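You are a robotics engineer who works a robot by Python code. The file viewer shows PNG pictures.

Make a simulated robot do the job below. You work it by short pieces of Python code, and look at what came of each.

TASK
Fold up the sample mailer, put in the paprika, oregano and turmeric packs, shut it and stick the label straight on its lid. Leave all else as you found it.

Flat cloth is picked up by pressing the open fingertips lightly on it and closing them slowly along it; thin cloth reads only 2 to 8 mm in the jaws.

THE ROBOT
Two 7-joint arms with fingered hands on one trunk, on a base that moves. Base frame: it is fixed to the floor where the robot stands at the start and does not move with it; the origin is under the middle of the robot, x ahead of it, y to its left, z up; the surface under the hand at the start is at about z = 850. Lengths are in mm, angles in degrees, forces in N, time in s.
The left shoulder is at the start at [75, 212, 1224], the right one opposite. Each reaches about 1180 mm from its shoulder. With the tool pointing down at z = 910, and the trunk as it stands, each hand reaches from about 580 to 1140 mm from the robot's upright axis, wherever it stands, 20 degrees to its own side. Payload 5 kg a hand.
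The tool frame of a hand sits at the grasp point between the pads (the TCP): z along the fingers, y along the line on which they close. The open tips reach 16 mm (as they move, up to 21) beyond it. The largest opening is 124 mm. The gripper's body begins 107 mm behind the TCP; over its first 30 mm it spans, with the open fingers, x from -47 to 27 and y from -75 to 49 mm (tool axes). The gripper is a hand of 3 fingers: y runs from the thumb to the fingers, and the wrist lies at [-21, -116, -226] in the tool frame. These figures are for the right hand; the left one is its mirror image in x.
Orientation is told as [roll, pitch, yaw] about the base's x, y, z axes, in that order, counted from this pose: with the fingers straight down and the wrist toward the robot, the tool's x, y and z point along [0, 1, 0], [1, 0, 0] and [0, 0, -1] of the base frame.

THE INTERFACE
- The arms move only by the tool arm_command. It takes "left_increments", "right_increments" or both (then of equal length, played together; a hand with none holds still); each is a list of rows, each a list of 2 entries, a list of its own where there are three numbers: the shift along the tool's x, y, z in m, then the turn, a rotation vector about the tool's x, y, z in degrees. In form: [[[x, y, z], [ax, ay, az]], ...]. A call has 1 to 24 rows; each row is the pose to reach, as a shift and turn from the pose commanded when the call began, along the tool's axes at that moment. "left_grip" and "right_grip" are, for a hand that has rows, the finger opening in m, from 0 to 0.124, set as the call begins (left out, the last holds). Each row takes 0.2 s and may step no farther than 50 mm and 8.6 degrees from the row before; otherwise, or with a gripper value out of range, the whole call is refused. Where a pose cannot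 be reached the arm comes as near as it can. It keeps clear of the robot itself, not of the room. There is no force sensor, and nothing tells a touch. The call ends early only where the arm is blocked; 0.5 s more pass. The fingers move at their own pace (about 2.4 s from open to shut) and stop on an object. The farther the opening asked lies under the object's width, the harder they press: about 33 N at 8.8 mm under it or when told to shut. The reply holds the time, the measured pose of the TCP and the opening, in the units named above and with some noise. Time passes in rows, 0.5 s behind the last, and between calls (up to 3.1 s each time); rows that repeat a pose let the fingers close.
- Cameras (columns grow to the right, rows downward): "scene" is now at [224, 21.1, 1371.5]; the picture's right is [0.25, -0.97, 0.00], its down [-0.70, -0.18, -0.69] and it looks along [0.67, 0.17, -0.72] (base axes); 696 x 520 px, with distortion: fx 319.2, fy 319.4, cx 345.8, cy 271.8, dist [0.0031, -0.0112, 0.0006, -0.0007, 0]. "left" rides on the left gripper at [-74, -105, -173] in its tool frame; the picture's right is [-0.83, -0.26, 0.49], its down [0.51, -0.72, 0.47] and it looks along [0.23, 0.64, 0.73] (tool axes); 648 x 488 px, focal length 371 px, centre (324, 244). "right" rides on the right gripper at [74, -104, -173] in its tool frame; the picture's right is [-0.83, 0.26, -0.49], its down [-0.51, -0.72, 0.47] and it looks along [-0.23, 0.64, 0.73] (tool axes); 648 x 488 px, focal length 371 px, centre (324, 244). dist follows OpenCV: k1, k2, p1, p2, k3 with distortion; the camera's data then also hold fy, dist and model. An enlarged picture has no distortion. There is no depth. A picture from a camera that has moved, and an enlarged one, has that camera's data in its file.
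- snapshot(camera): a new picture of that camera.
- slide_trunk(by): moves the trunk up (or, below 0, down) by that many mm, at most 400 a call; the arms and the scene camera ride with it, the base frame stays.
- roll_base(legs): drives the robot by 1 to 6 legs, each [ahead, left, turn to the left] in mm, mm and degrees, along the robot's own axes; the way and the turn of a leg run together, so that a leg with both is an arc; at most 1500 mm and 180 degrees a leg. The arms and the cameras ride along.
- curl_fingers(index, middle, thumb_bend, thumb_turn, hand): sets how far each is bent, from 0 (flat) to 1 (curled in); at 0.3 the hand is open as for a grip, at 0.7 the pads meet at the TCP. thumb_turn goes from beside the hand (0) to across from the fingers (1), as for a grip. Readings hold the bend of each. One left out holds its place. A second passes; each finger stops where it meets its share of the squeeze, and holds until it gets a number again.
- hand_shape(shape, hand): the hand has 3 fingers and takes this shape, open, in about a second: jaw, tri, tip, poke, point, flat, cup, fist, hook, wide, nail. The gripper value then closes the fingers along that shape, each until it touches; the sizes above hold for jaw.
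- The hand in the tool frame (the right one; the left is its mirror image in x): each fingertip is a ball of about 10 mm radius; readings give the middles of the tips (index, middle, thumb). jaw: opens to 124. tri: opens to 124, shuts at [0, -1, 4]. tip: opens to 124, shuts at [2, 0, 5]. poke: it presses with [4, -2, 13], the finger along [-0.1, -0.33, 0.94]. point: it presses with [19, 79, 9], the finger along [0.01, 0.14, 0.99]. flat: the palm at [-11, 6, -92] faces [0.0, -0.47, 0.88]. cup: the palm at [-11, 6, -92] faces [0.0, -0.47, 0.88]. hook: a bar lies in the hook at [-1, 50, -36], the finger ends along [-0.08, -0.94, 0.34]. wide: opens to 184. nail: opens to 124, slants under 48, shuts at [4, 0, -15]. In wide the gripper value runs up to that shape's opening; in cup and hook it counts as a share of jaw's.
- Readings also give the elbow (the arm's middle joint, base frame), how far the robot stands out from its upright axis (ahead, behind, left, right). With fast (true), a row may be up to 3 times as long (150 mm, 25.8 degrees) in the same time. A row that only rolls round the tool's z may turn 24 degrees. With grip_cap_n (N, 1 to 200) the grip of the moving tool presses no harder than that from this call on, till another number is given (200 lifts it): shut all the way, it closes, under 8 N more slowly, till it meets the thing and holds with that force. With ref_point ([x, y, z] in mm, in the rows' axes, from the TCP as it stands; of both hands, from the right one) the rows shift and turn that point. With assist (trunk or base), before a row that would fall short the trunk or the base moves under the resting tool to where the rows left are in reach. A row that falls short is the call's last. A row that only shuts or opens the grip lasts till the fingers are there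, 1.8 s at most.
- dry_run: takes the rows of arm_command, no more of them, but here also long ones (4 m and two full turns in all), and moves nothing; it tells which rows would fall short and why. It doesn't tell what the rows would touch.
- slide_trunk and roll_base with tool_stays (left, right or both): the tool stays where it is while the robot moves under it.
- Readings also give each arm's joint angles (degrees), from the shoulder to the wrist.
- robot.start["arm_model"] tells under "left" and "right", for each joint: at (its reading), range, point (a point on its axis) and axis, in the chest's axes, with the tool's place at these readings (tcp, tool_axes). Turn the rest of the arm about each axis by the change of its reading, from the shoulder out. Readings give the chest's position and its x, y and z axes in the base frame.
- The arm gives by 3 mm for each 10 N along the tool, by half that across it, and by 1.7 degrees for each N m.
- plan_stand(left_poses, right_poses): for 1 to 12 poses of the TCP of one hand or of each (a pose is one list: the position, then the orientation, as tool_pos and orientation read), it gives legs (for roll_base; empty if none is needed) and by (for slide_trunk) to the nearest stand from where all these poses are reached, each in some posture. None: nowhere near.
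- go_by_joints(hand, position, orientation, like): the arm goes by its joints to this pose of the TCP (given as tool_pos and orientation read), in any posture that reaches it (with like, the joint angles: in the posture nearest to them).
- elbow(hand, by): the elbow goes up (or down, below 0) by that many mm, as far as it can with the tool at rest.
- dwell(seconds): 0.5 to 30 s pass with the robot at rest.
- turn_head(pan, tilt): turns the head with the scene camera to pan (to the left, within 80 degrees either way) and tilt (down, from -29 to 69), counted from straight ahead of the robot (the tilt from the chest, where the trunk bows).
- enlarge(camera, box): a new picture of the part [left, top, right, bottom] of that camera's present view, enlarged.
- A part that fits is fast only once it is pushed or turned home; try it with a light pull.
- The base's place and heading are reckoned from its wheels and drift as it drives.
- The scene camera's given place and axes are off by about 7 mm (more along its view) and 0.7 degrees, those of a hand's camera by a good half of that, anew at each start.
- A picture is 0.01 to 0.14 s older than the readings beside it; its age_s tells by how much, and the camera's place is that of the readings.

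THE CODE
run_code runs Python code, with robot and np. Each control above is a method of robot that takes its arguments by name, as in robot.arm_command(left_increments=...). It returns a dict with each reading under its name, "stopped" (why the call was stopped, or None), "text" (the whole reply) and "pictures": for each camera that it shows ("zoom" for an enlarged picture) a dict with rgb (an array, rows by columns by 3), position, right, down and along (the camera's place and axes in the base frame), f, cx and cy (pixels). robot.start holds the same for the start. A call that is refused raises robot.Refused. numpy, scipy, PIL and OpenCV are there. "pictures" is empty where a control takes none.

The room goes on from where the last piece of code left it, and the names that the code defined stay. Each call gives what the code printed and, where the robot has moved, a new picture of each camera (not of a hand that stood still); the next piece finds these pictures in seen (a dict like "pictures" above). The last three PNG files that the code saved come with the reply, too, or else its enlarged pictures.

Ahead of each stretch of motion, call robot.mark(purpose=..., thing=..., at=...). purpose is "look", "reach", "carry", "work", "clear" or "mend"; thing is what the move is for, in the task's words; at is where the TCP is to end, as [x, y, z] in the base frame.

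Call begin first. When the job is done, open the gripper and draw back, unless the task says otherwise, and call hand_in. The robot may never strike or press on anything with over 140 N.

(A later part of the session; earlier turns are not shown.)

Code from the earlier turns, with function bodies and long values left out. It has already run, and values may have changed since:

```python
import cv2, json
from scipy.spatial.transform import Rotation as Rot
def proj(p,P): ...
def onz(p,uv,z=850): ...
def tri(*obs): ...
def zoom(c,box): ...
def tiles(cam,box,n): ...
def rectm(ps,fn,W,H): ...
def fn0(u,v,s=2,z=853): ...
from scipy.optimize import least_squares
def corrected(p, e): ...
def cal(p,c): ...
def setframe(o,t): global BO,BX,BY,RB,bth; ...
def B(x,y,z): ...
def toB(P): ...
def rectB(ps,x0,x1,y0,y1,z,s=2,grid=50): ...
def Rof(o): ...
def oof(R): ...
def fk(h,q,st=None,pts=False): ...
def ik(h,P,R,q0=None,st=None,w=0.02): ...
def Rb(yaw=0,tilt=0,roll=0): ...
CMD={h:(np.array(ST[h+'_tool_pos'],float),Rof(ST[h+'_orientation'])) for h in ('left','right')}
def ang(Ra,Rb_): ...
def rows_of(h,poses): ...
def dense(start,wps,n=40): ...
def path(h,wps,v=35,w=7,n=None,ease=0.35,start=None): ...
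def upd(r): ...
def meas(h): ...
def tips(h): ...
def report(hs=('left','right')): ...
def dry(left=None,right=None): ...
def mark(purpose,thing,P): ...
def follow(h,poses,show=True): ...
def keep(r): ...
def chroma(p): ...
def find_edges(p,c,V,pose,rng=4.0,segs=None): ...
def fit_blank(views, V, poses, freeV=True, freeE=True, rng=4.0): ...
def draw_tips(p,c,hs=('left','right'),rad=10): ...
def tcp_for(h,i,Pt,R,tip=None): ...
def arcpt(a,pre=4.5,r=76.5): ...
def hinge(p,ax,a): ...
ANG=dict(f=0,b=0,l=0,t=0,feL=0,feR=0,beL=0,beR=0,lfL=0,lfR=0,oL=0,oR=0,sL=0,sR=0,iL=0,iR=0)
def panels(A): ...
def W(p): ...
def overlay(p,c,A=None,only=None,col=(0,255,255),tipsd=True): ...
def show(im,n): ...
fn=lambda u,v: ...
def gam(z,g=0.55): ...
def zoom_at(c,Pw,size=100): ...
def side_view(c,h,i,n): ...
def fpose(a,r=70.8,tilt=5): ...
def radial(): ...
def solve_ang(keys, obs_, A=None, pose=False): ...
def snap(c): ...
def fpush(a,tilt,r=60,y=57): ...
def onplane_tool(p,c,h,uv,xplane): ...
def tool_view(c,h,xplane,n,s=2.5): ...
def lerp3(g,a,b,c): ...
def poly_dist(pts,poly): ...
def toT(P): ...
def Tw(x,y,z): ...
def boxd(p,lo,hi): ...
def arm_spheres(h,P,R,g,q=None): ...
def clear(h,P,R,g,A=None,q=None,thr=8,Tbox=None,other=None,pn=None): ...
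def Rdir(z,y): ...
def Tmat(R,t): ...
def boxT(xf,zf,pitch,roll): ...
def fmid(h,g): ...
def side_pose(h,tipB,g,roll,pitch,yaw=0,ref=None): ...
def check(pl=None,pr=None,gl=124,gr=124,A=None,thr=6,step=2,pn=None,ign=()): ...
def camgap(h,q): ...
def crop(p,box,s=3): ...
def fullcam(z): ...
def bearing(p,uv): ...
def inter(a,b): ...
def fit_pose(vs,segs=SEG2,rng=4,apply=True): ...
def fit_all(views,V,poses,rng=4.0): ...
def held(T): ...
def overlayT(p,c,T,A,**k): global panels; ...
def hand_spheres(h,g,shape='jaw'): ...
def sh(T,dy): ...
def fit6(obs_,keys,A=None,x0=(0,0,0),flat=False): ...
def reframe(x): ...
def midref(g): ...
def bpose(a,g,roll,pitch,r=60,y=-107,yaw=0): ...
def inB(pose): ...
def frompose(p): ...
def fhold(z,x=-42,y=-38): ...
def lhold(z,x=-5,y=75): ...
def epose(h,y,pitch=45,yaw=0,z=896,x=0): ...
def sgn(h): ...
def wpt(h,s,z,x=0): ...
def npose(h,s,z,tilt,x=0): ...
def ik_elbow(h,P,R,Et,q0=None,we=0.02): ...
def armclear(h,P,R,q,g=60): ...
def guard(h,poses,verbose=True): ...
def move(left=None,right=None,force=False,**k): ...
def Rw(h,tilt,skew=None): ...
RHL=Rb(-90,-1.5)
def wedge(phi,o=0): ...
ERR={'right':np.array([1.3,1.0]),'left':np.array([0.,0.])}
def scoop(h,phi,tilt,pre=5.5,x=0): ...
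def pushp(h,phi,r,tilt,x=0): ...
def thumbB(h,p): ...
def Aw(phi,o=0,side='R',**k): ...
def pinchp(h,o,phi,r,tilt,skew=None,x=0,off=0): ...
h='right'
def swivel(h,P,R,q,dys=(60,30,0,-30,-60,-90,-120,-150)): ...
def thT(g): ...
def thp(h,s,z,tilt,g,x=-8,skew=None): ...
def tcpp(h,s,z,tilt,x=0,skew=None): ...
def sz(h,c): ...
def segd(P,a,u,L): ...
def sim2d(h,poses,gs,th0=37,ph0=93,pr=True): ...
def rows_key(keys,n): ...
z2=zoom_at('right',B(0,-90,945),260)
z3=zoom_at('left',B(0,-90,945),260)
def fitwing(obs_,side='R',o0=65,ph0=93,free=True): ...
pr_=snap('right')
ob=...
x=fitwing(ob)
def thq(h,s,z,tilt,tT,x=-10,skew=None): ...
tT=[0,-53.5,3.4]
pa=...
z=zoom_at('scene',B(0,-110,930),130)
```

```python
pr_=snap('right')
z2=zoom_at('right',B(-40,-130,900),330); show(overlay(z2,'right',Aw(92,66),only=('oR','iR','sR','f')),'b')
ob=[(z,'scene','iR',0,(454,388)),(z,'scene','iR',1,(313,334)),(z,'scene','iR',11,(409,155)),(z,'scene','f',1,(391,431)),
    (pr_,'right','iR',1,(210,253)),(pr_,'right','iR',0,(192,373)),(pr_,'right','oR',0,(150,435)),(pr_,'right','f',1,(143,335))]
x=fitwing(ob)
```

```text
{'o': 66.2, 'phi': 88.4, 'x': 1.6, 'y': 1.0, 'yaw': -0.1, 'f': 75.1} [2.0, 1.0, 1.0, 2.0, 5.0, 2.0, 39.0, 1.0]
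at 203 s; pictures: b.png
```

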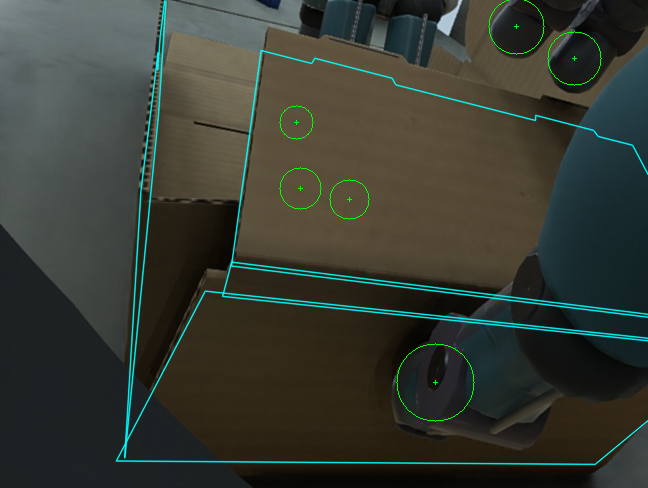

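```python
P0,R0_=CMD[h]
pa=[(P0+RB@np.array([0,d,-0.35*d]),R0_) for d in (3,6,8,9,9,9)]
mark('work','right side wall of the mailer',pa[-1][0])
r=move(right=pa,rg=62)
z=zoom_at('scene',B(0,-110,930),130); show(overlay(z,'scene',Aw(93,77)),'a')
```

```text
right guard {'oregano': 41} q_end [26.0, 16.0, 18.0, 86.0, 92.0, -90.0, -62.0]
right tcpB [   4.5 -104.   947.9] err [-0.9 -1.5  0.9] 0.3 grip 71.2 jaw tipsT [[7.4, 39.2, 4.2], [-15.9, 40.6, 4.6], [0.1, -50.9, 3.4]]
   tipsB [[9.5, -73.6, 973.6], [32.1, -77.8, 969.5], [-11.1, -134.9, 910.4]] q [25.6, 16.4, 18.5, 86.0, 92.2, -90.0, -62.4] elbowB [-443. -267.  934.]
at 205 s; pictures: scene, right, a.png
```

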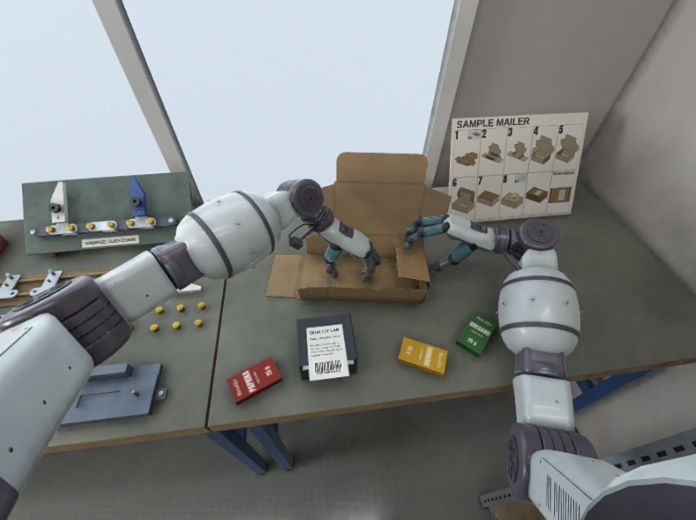

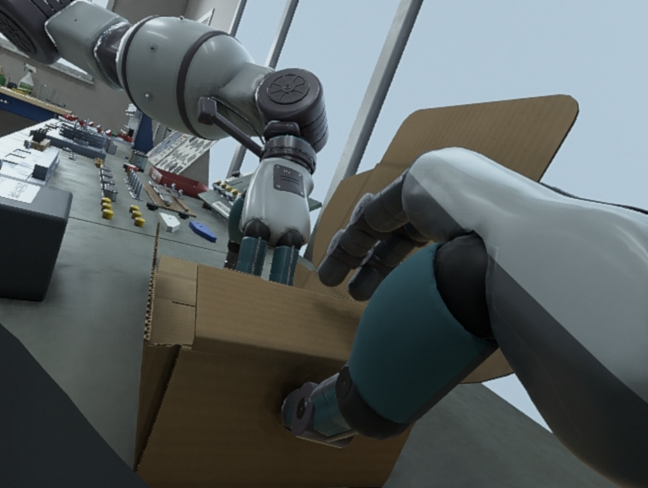

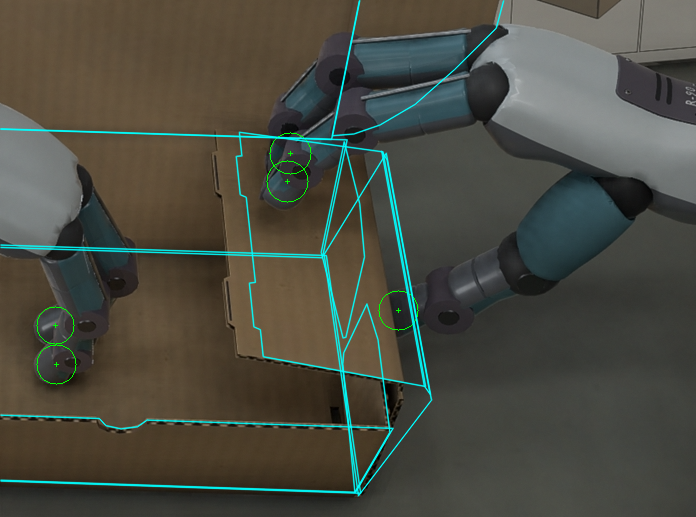

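```python
K3=rows_key([(0,134,909.5,46,-51,-10),(2,134,909,38,-45,-10),(3,134,908.5,33,-43,-10),(9,134,904,4,-43,-9)],9)
pa=[thq(h,s,z,t,[0,ty,3.6],x) for s,z,t,ty,x in K3]
for p in pa: print(toB(p[0]+p[1]@np.array([0,-43,3.6])).round(0),toB(p[0]+p[1]@np.array([8,32,4.5])).round(0),toB(p[0]+p[1]@np.array([-16,32,4.5])).round(0))
check(pr=pa,gl=60,gr=50,A=lambda t:Aw(90+38*max(0,(t-0.3)/0.7),86),thr=12,step=1,ign=('_tip/iR','_tip/oR'))
mark('work','right side wall of the mailer',pa[-1][0])
r=move(right=pa,rg=45)
z=zoom_at('scene',B(0,-100,910),130); show(overlay(z,'scene',Aw(128,86)),'a')
```

```text
[  -8. -132.  913.] [  7. -76. 962.] [ 30. -82. 958.]
[  -9. -134.  911.] [  6. -75. 956.] [ 29. -81. 952.]
[ -10. -135.  910.] [  6. -73. 949.] [ 28. -80. 946.]
[ -10. -135.  909.] [  6. -70. 943.] [ 28. -77. 940.]
[ -10. -135.  908.] [  6. -67. 937.] [ 29. -74. 934.]
[  -9. -135.  907.] [  6. -65. 930.] [ 29. -72. 928.]
[  -9. -135.  906.] [  6. -63. 923.] [ 29. -71. 922.]
[  -9. -135.  906.] [  6. -62. 916.] [ 29. -70. 916.]
[  -9. -135.  905.] [  7. -62. 909.] [ 29. -69. 909.]
n 9 {'R:thumb_tip/feR': (3.0, 8), 'R:thumb_tip/beR': (9.0, 0), 'R:thumb_tip/sR': (-2.0, 0), 'R:thumb/oR': (1.0, 8), 'R:thumb/sR': (1.0, 8), 'R:thumb/iR': (4.0, 8)}
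   right [28.0, 25.0, -1.0, 99.0, 60.0, -90.0, -49.0] elbow [-418. -316.  963.]
right guard {'oregano': 50} q_end [28.0, 25.0, -1.0, 99.0, 60.0, -90.0, -49.0]
right tcpB [  2.3 -94.6 917.9] err [-1.9  0.2  6.3] 1.0 grip 44.4 jaw tipsT [[7.7, 25.7, 5.2], [-15.1, 27.9, 3.9], [-1.8, -37.4, 2.8]]
   tipsB [[2.9, -67.4, 914.7], [25.2, -72.3, 916.6], [-7.2, -130.4, 912.1]] q [28.2, 25.1, -0.6, 100.0, 60.5, -90.0, -49.2] elbowB [-417. -321.  961.]
at 208 s; pictures: scene, right, a.png
```

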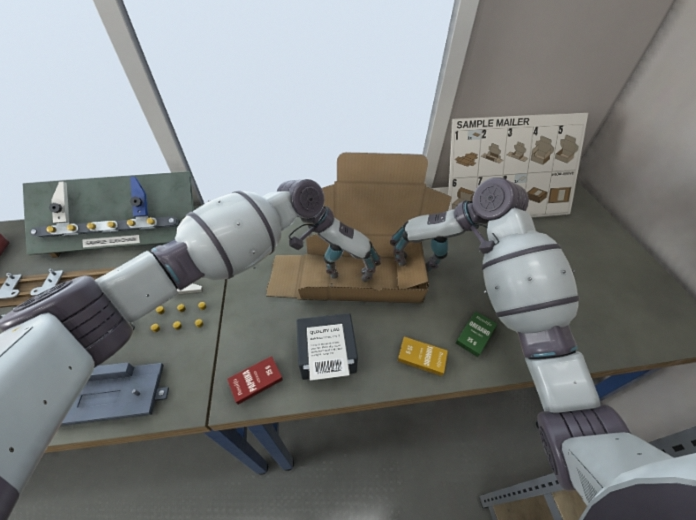

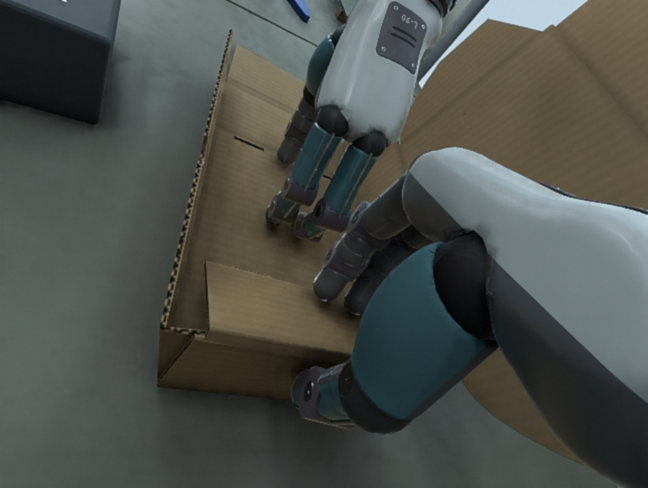

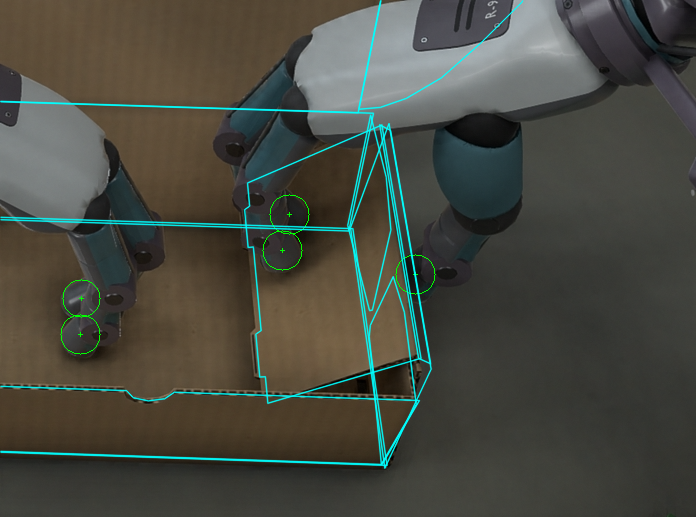

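```python
print(toB(CMD[h][0]))
K4=rows_key([(0,94.8,911.6,4,4),(3,107,900,2,2),(5,114,891,0.5,0.5),(6,116,888,0,0),(9,116,888,0,0)],9)
pa=[tcpp(h,s,z,t,x) for s,z,t,x in K4]
mark('work','right side wall of the mailer',pa[-1][0])
r=move(right=pa,rg=0); report(('left',))
z=zoom_at('scene',B(0,-100,900),130); show(overlay(z,'scene',Aw(180,90)),'a')
z3=zoom_at('left',B(-30,-113,860),200); show(z3['rgb'].astype(np.uint8),'c')
```

```text
[  4.14020955 -94.7367569  911.62708098]
right guard {'rack': 57} q_end [27.0, 26.0, -2.0, 98.0, 58.0, -90.0, -50.0]
right tcpB [  -1.6 -105.3  914.5] err [-1.6 10.7 26.5] 4.7 grip 45.5 jaw tipsT [[8.3, 29.6, 4.6], [-14.9, 37.4, 2.9], [0.3, -30.7, 3.3]]
   tipsB [[-0.4, -74.4, 911.7], [23.8, -74.0, 915.5], [-10.6, -134.3, 908.8]] q [26.7, 25.7, 0.3, 100.8, 60.1, -88.8, -51.5] elbowB [-429. -325.  961.]
left tcpB [ -7.6  67.4 868.3] err [-2.6 -0.1  6.8] 1.4 grip 60.0 jaw tipsT [[-9.0, 39.8, 4.6], [15.0, 40.3, 5.4], [-0.4, -40.3, 2.4]]
   tipsB [[-16.2, 27.5, 863.5], [7.8, 27.2, 862.8], [-8.3, 107.7, 866.0]] q [67.1, 19.2, -71.3, 77.1, 86.8, -64.6, -53.3] elbowB [-326.  459. 1122.]
at 211 s; pictures: scene, right, a.png, c.png
```

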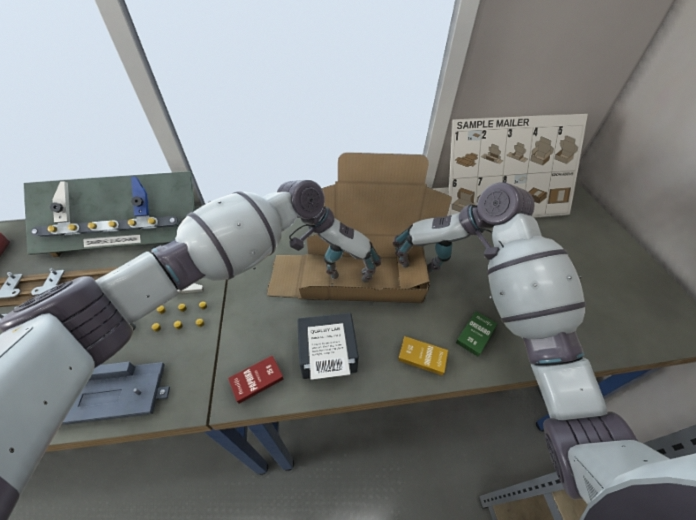

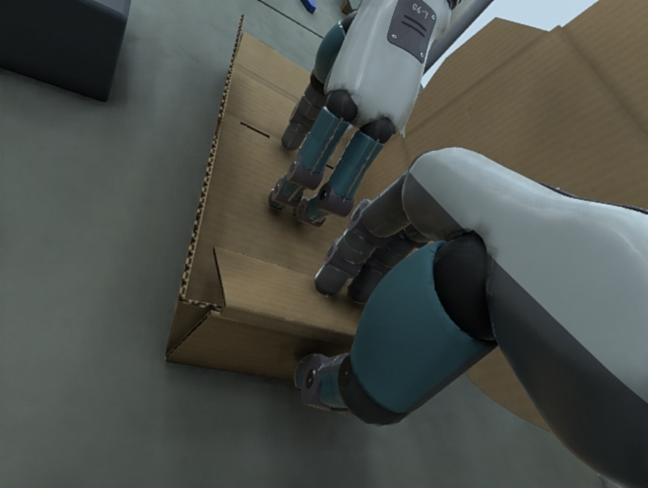

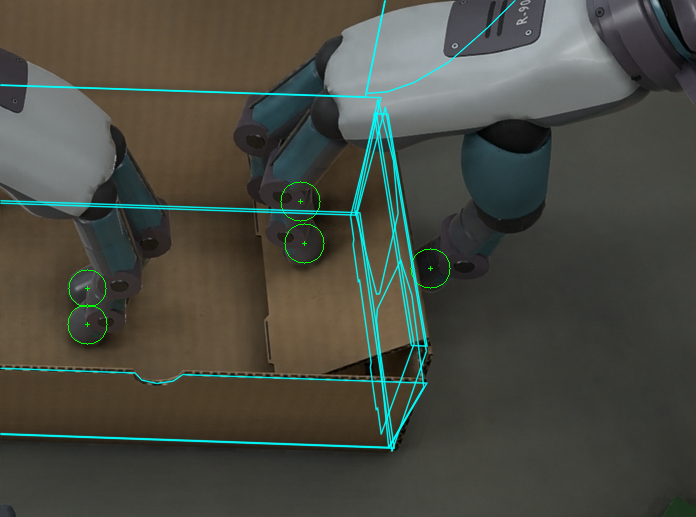

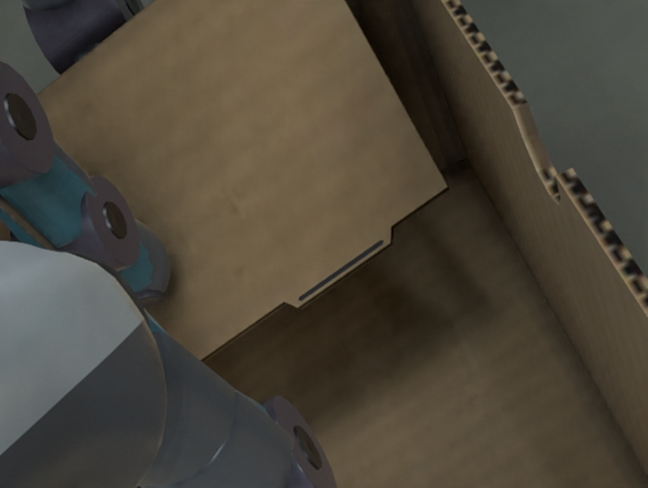

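```python
z=zoom_at('scene',B(-70,-118,925),40); show(gam(z['rgb'],0.6),'a')
z2=zoom_at('right',B(-74,-118,925),110); show(gam(z2['rgb'],0.6),'b')
z3=zoom_at('scene',B(70,-110,925),50); show(gam(z3['rgb'],0.6),'c')
```

```text
Traceback (most recent call last):
  File "code126", line 1, in <module>
    z=zoom_at('scene',B(-70,-118,925),40); show(gam(z['rgb'],0.6),'a')
                                                ~~~^^^^^^^^^^^^^^
  File "code25", line 9, in gam
    z=dict(z); z['rgb']=(255*(np.asarray(z['rgb'],float)/255)**g).astype(np.uint8); return z
ValueError: dictionary update sequence element #0 has length 696; 2 is required
at 213 s; pictures: 444_zoom.png
```

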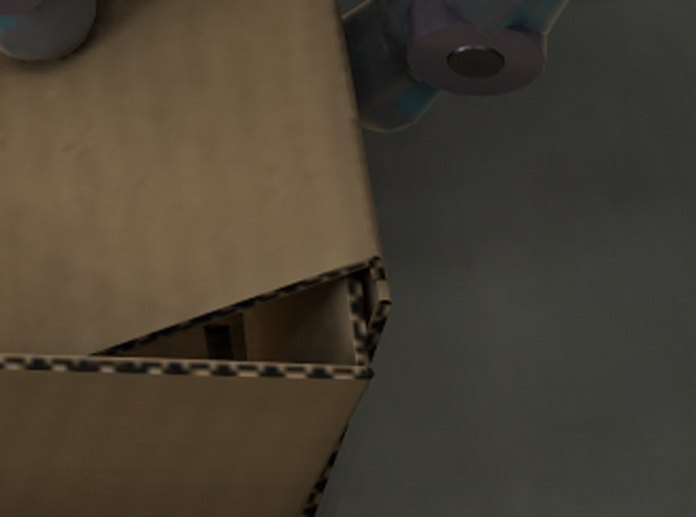

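```python
def G(z,g=0.65): return gam(z,g)['rgb']
z2=zoom_at('right',B(-74,-118,925),110); show(G(z2),'a')
z3=zoom_at('scene',B(70,-110,925),50); show(G(z3),'b')
z4=zoom_at('left',B(-60,-115,925),130); show(G(z4),'c')
```

```text
at 216 s; pictures: a.png, b.png, c.png
```

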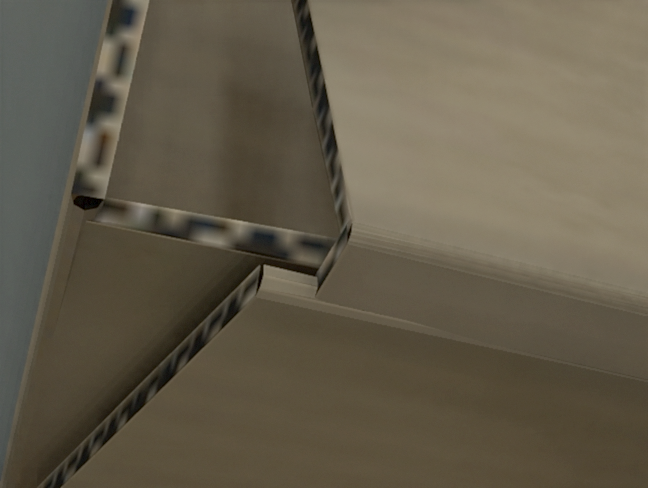

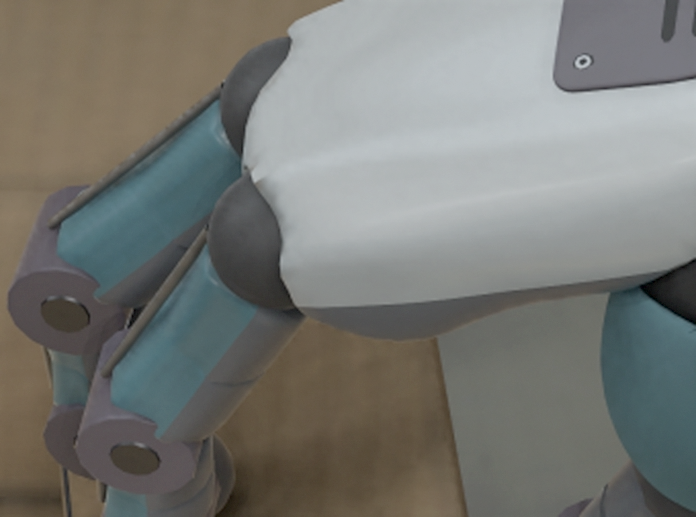

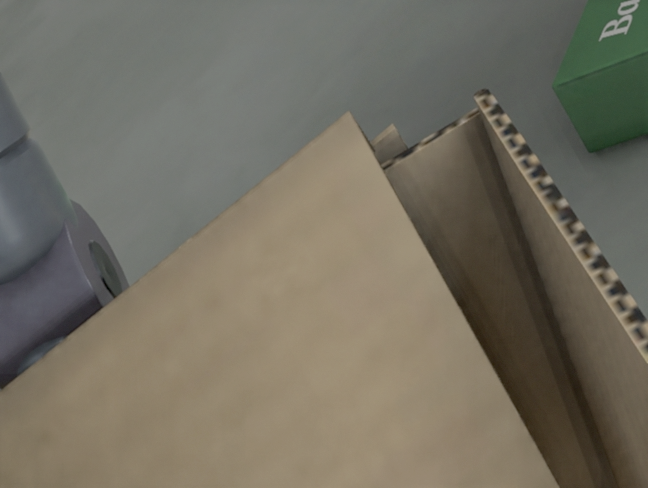

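```python
zs=z; 
pa=path(h,[tcpp(h,100,914,3,3)],n=3)
mark('mend','right side wall of the mailer',pa[-1][0])
r=move(right=pa,rg=47); report(('left',))
```

```text
right guard {} q_end [29.0, 25.0, -1.0, 99.0, 60.0, -91.0, -49.0]
right tcpB [  1.9 -99.8 915.1] err [-1.1  0.2  1.1] 0.6 grip 46.6 jaw tipsT [[8.1, 33.8, 4.8], [-15.3, 33.7, 4.5], [-0.1, -35.9, 3.2]]
   tipsB [[4.7, -64.9, 912.4], [26.9, -72.2, 913.0], [-8.9, -133.7, 909.6]] q [28.1, 25.4, -0.6, 100.0, 59.9, -90.7, -48.9] elbowB [-416. -323.  965.]
left tcpB [ -4.8  67.1 869.8] err [ 0.2 -0.4  8.3] 0.5 grip 60.2 jaw tipsT [[-8.9, 40.6, 4.9], [15.6, 40.4, 5.2], [-0.4, -40.3, 2.4]]
   tipsB [[-13.8, 26.6, 864.2], [10.7, 26.7, 863.9], [-5.1, 107.4, 868.1]] q [67.5, 19.2, -71.6, 77.4, 86.7, -65.2, -53.4] elbowB [-324.  461. 1123.]
at 218 s; pictures: scene, right
```

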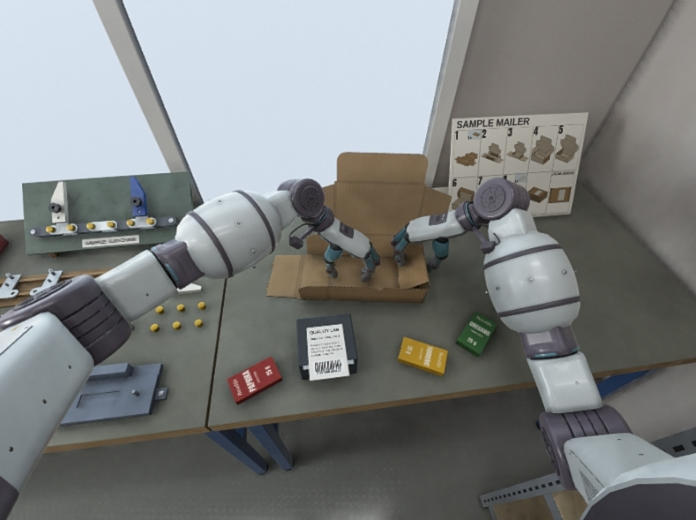

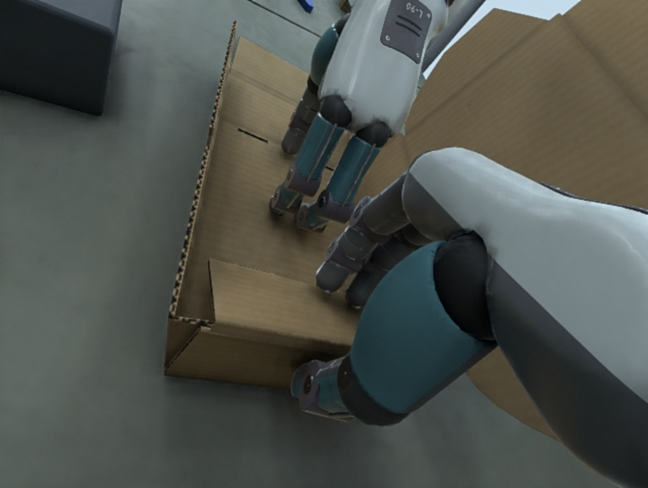

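```python
S,Rr,L=cal(zs,'scene'),cal(z2,'right'),cal(z4,'left')
for n,a,b,c in (('hinge2',(378,260),(350,228),(348,113)),('outer top',(385,301),(260,268),(393,125)),('front top',(368,373),(88,200),(482,93))):
    X,e=tri((S,a),(Rr,b),(L,c)); X2,e2=tri((Rr,b),(L,c)); print(n,toB(X).round(1),e,toB(X2).round(1),e2)
zs2=zoom_at('scene',B(-70,-118,925),40); show(G(zs2),'a')
zr2=zoom_at('right',B(-74,-118,925),110); show(G(zr2),'b')
zl2=zoom_at('left',B(-40,-100,910),260); show(G(zl2),'c')
```

```text
hinge2 [ -74.8 -120.1  934.9] [0.8, 1.1, 1.7] [ -74.6 -120.7  935.3] [1.3, 1.3]
outer top [ -79.1 -122.   929. ] [0.7, 1.3, 1.4] [ -79.1 -122.6  929.3] [1.3, 1.3]
front top [ -92.1 -118.3  926.3] [0.9, 1.1, 1.1] [ -92.1 -119.2  926.5] [0.9, 0.9]
at 218 s; pictures: a.png, b.png, c.png
```

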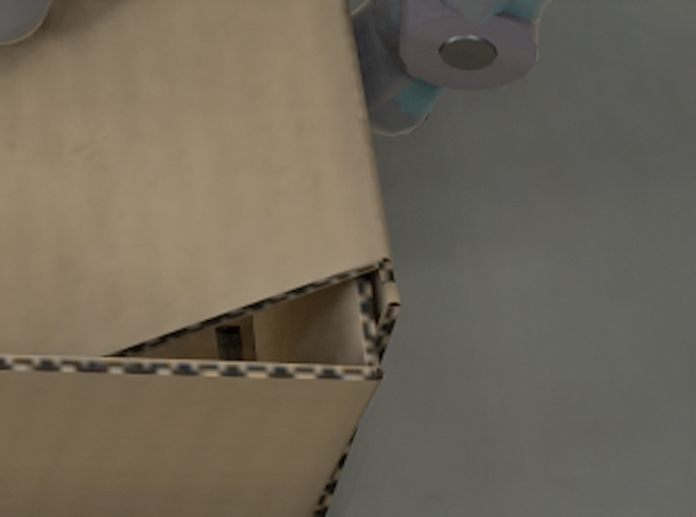

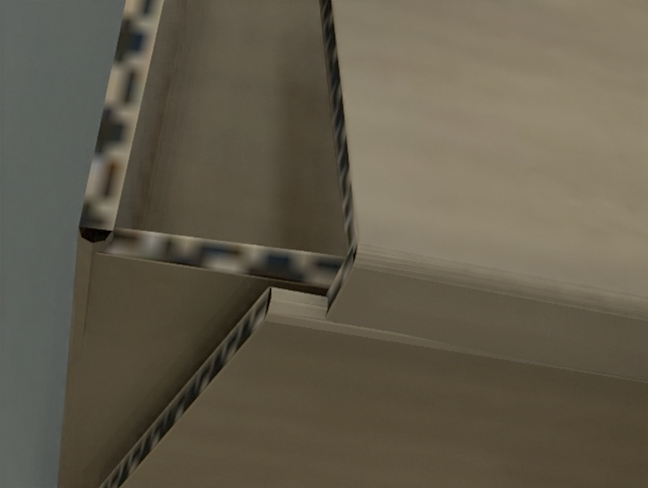

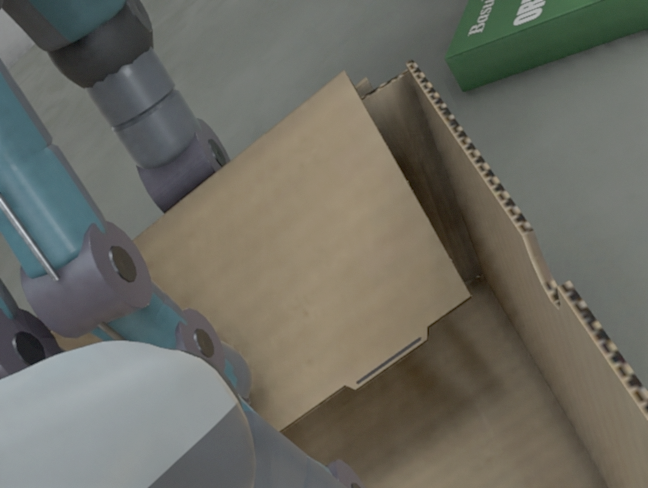

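```python
ANG['f']=78.5
def lp(x,y,z): return (B(x,y,z),RHL)
wl=[lp(-5,66,885),lp(-12,62,935),lp(-45,50,955),lp(-105,28,955),lp(-128,17,938),lp(-127,15,916)]
pl=path('left',wl,v=30)
tT=[0,-35.9,3.2]
pr=path('right',[thq('right',132.5,906.5,15,tT,-8)],n=4)
check(pl=pl,pr=pr,gl=60,gr=47,A=Aw(112,88),thr=12,step=1,ign=('R:',))
guard('left',pl)
```

```text
n 10 {'L:index_tip/base': (10.0, 0), 'L:middle_tip/base': (10.0, 0), 'L:middle_tip/f': (6.0, 7), 'L:middle/f': (8.0, 9)}
   left [66.0, 24.0, -75.0, 100.0, 78.0, -65.0, -33.0] elbow [-348.  495. 1122.]
   right [26.0, 23.0, 6.0, 97.0, 69.0, -89.0, -53.0] elbow [-433. -311.  956.]
left guard {} q_end [66.0, 24.0, -75.0, 100.0, 78.0, -65.0, -33.0]
at 218 s; pictures: none, as the robot has not moved
```

```python
wl=[lp(-5,66,885),lp(-12,62,938),lp(-45,50,958),lp(-112,28,958),lp(-132,17,942),lp(-130,15,916)]
pl=path('left',wl,v=26)
mark('mend','front wall of the mailer',pl[-1][0])
r=move(left=pl,right=pr)
z=zoom_at('scene',B(-40,-50,900),150); show(overlay(z,'scene',Aw(112,88)),'a')
```

```text
left guard {} q_end [66.0, 24.0, -75.0, 101.0, 78.0, -65.0, -32.0]
right guard {} q_end [26.0, 23.0, 6.0, 97.0, 69.0, -89.0, -53.0]
left tcpB [-130.5   16.4  914.5] err [-0.5  1.4 -1.5] 0.1 grip 59.9 jaw tipsT [[-8.8, 40.0, 5.5], [14.9, 38.7, 5.4], [-0.4, -40.3, 2.4]]
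   tipsB [[-139.3, -23.4, 907.9], [-115.6, -22.1, 908.0], [-131.0, 56.8, 913.2]] q [66.7, 24.5, -75.3, 101.5, 77.7, -64.1, -31.7] elbowB [-348.  494. 1123.]
right tcpB [ 4.000e-01 -9.900e+01  9.197e+02] err [-2.6  2.7  0.1] 0.3 grip 46.7 jaw tipsT [[8.1, 33.8, 4.8], [-15.5, 32.4, 5.2], [-0.7, -35.6, 2.9]]
   tipsB [[3.1, -64.3, 924.1], [25.2, -72.6, 922.1], [-9.7, -131.1, 907.8]] q [26.2, 23.0, 5.7, 97.1, 69.1, -89.1, -53.3] elbowB [-434. -310.  952.]
at 222 s; pictures: scene, right, left, a.png
```

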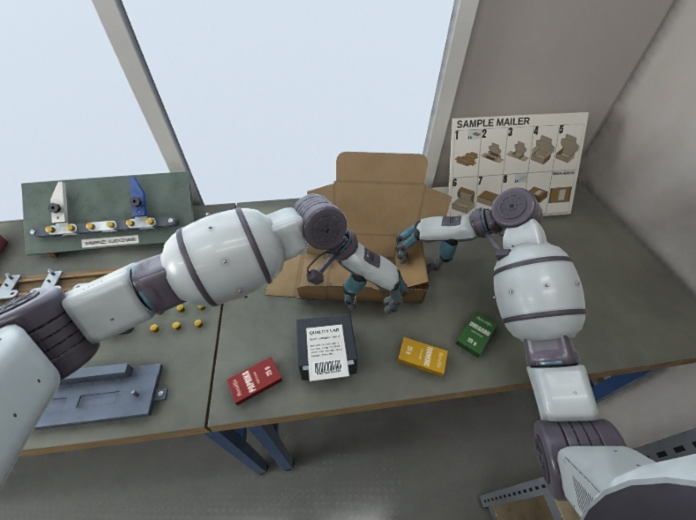

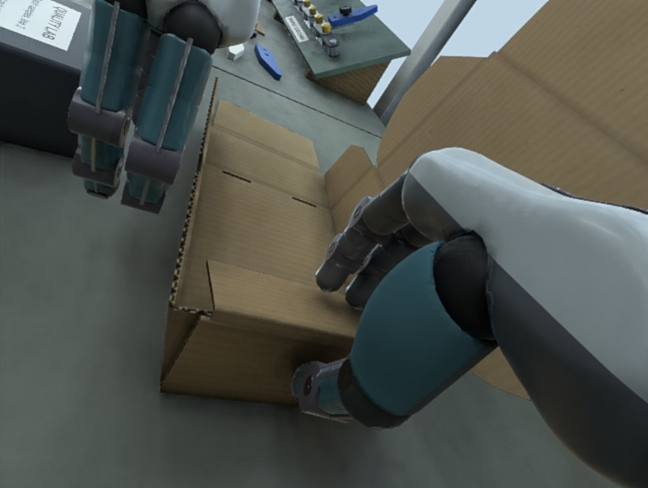

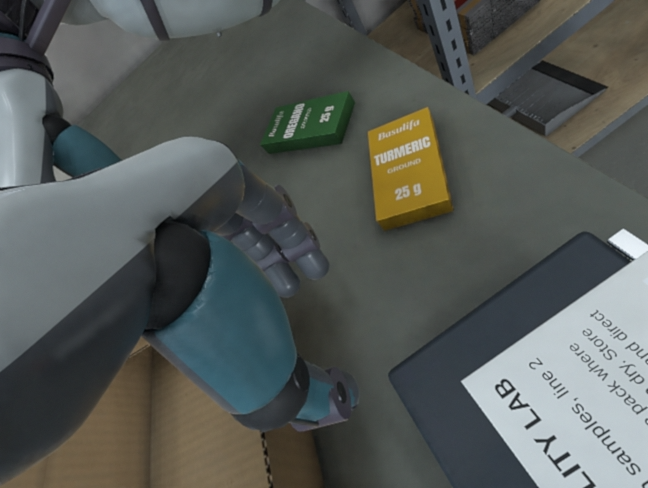

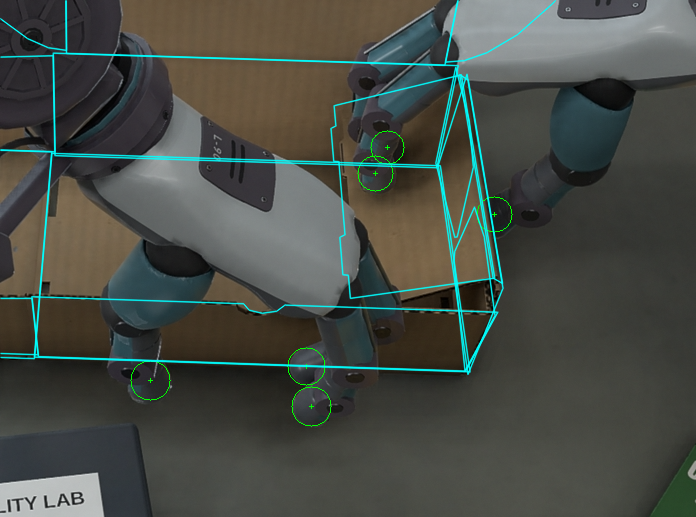

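```python
PK_L1=snap('left'); PKz={k:zoom_at('left',Tw(*v),200) for k,v in (('tur',(-275,-25,865)),('ore',(-240,-175,865)))} if True else None
pl=path('left',[lp(-107,14,916)],n=5)
mark('mend','front wall of the mailer',pl[-1][0])
r=move(left=pl); report(('right',))
z=zoom_at('scene',B(-40,-50,900),150); show(overlay(z,'scene',Aw(112,88,f=89)),'a')
zr2=zoom_at('right',B(-74,-118,925),140); show(G(zr2),'b')
```

```text
left guard {} q_end [67.0, 23.0, -75.0, 98.0, 79.0, -64.0, -34.0]
left tcpB [-107.5   15.1  916.1] err [-0.5  1.1  0.1] 0.1 grip 60.1 jaw tipsT [[-8.8, 40.0, 5.5], [16.1, 40.0, 4.9], [-0.4, -40.3, 2.4]]
   tipsB [[-116.2, -24.8, 909.5], [-91.3, -24.8, 910.1], [-107.9, 55.4, 914.8]] q [67.4, 23.1, -74.7, 97.7, 79.3, -64.6, -34.4] elbowB [-339.  490. 1124.]
right tcpB [   1.1 -100.5  918.2] err [-1.8  1.2 -1.4] 0.2 grip 46.0 jaw tipsT [[8.1, 33.8, 4.8], [-15.1, 33.0, 4.8], [-0.7, -33.9, 3.8]]
   tipsB [[3.9, -65.8, 922.5], [25.7, -73.5, 921.1], [-8.4, -130.8, 905.9]] q [26.2, 23.1, 5.7, 97.1, 69.1, -89.2, -53.3] elbowB [-434. -309.  951.]
at 223 s; pictures: scene, left, a.png, b.png
```

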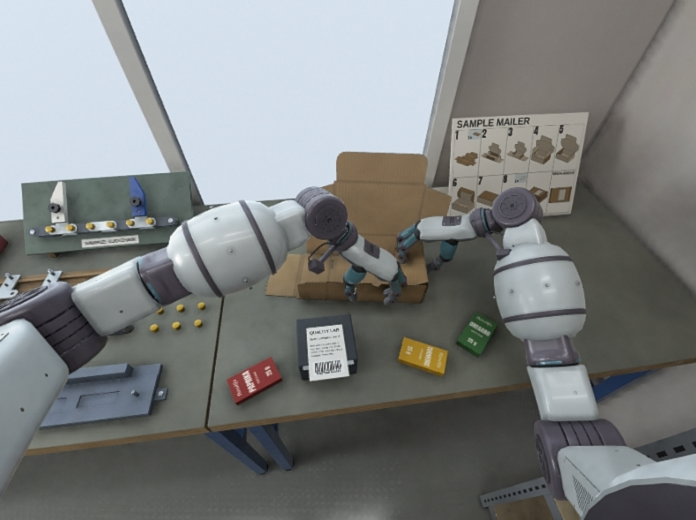

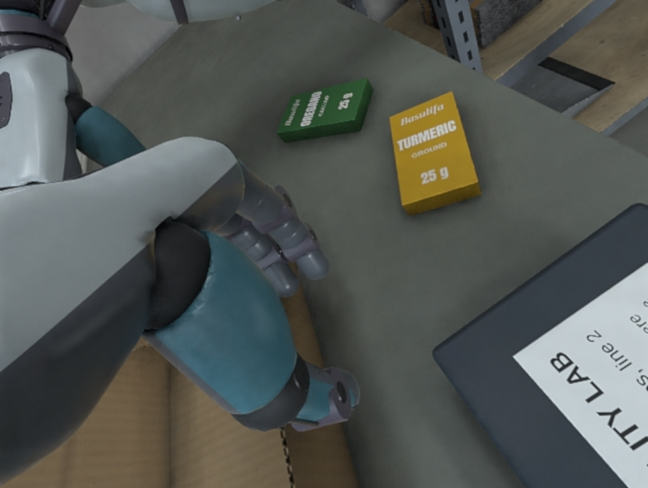

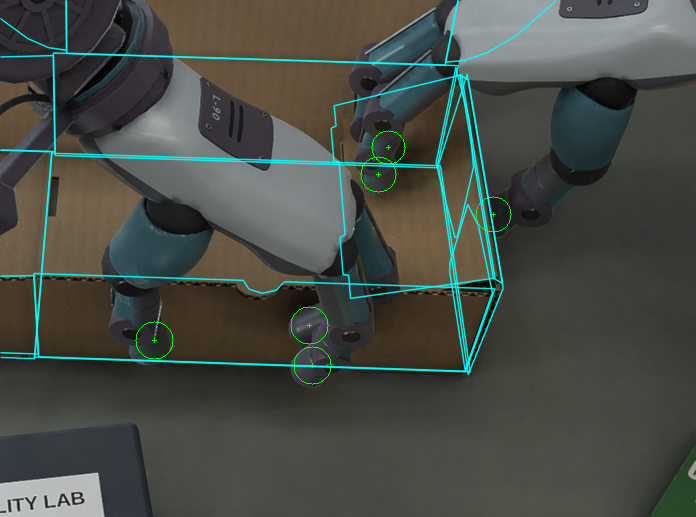

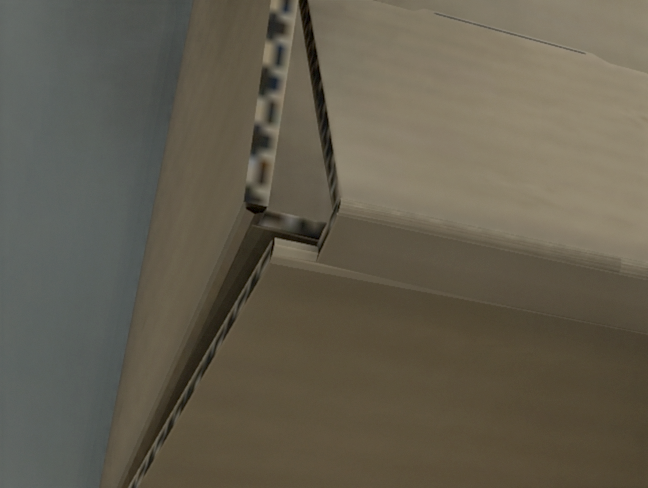

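```python
ANG['f']=87
zr3=zoom_at('right',B(85,150,900),150)
im=overlay(zr3,'right',dict(ANG,b=82),only=('beL','base','oL'),tipsd=False); show(im,'a')
z=zoom_at('scene',B(90,150,930),90); show(overlay(z,'scene',dict(ANG,b=82),only=('beL','base','oL','b','lfL'),tipsd=False),'b')
z=zoom_at('scene',B(100,0,1050),170); show(overlay(z,'scene',dict(ANG,b=82),only=('l','t','lfR','b','lfL'),tipsd=False),'c')
```

```text
at 223 s; pictures: a.png, b.png, c.png
```

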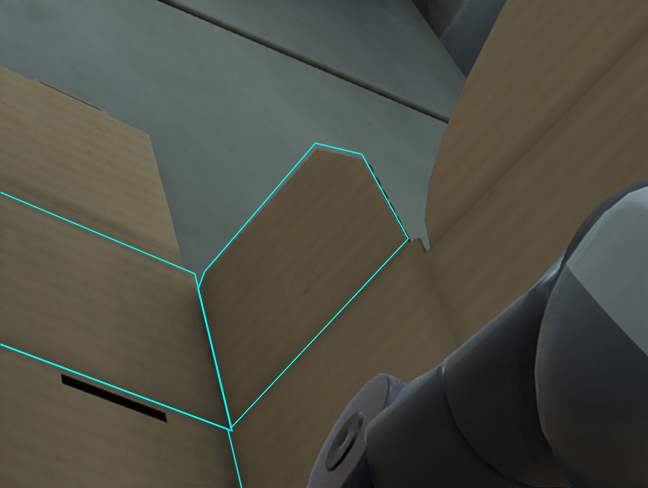

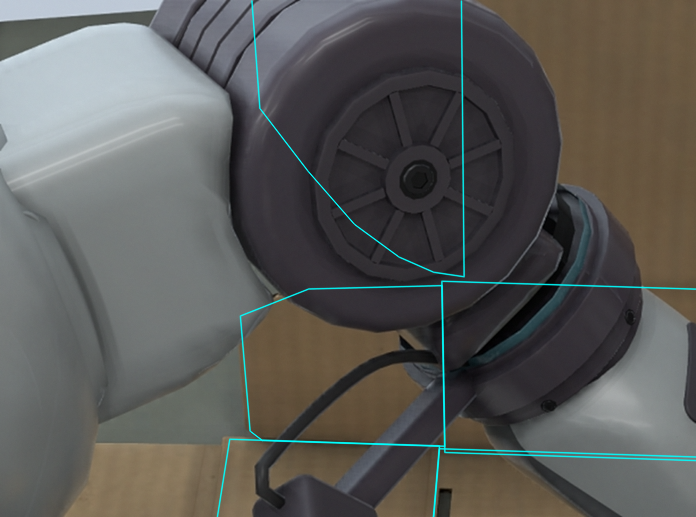

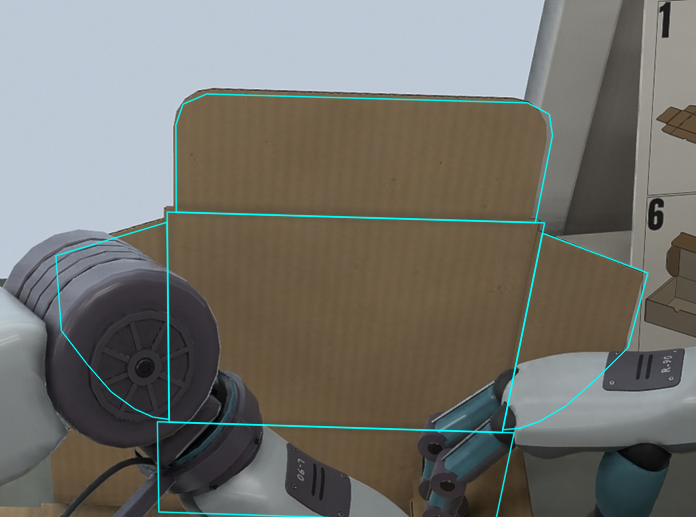

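```python
h='right'
K=rows_key([(0,132,906,15,-35,-8),(2,131,906,7,-34,-8),(5,130.3,905,-3,-27,-7),(6,130.3,905,-4,-26,-7)],6)
pa=[thq(h,s,z,t,[0,ty,3.6],x) for s,z,t,ty,x in K]
mark('work','right side wall of the mailer',pa[-1][0])
r=move(right=pa[:2],quiet=True)
r=move(right=pa[2:],rg=30); report(('left',))
zr2=zoom_at('right',B(-74,-110,915),170); show(G(zr2),'b')
z=zoom_at('scene',B(0,-100,905),110); show(G(z),'a')
```

```text
right guard {} q_end [27.0, 25.0, 2.0, 99.0, 63.0, -90.0, -50.0]
right guard {'rack': 59} q_end [29.0, 27.0, -4.0, 101.0, 54.0, -93.0, -47.0]
right tcpB [  -2.  -105.1  906.8] err [-2.9  1.6 -1.2] 0.4 grip 39.4 jaw tipsT [[7.8, 23.7, 4.3], [-15.7, 33.4, 3.8], [-0.1, -27.9, 3.4]]
   tipsB [[-2.1, -80.5, 900.7], [23.2, -78.2, 901.8], [-10.2, -131.9, 905.1]] q [29.2, 26.8, -4.5, 101.1, 54.9, -92.3, -46.9] elbowB [-415. -328.  971.]
left tcpB [-107.7   15.   916.2] err [-0.7  1.   0.2] 0.1 grip 60.2 jaw tipsT [[-8.8, 40.0, 5.5], [16.1, 40.0, 4.9], [-0.4, -40.3, 2.4]]
   tipsB [[-116.4, -24.9, 909.6], [-91.5, -24.9, 910.2], [-108.1, 55.3, 914.9]] q [67.4, 23.1, -74.7, 97.8, 79.2, -64.6, -34.3] elbowB [-339.  490. 1124.]
at 225 s; pictures: scene, right, b.png, a.png
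```

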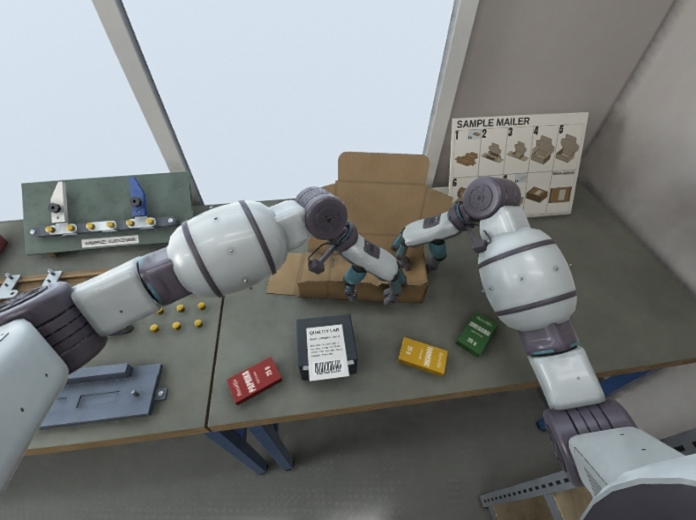

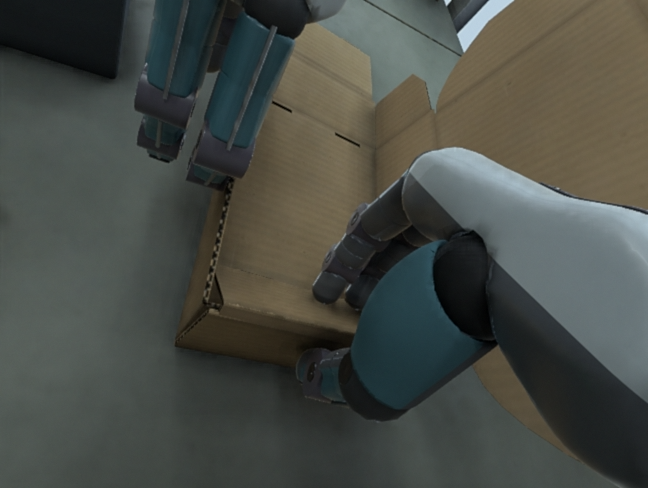

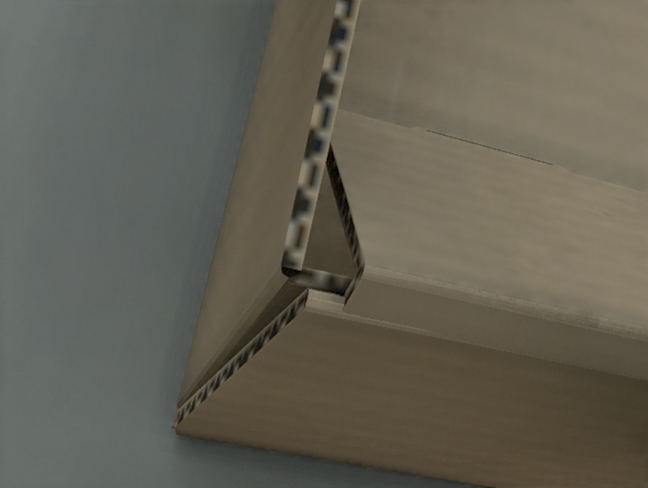

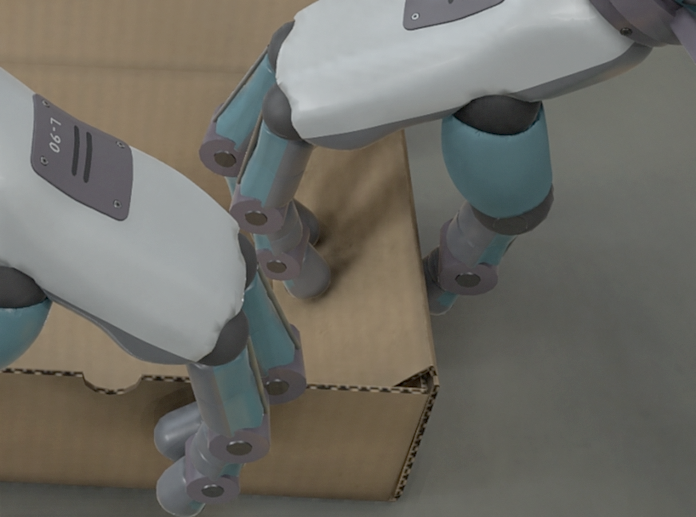

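```python
r=upd(robot.dwell(seconds=0.5)); report(('right',))
ps=snap('scene'); pr_=snap('right'); pl_=snap('left')
A_=Aw(145,89)
z=zoom_at('scene',B(0,0,900),250); show(overlay(z,'scene',A_),'a')
show(cv2.resize(overlay(pr_,'right',A_),None,fx=1.5,fy=1.5),'b')
zs2=zoom_at('scene',B(-70,-118,925),30); show(G(zs2),'c')
```

```text
right tcpB [  -2.2 -104.8  906.8] err [-3.1  1.8 -1.2] 0.6 grip 34.4 jaw tipsT [[9.4, 21.1, 3.5], [-15.6, 30.4, 4.8], [0.3, -23.7, 2.7]]
   tipsB [[-4.8, -82.2, 901.7], [21.9, -80.9, 901.0], [-9.6, -127.5, 905.4]] q [29.1, 26.8, -4.4, 101.1, 55.0, -92.3, -47.0] elbowB [-415. -328.  971.]
at 226 s; pictures: scene, right, a.png, b.png, c.png
```

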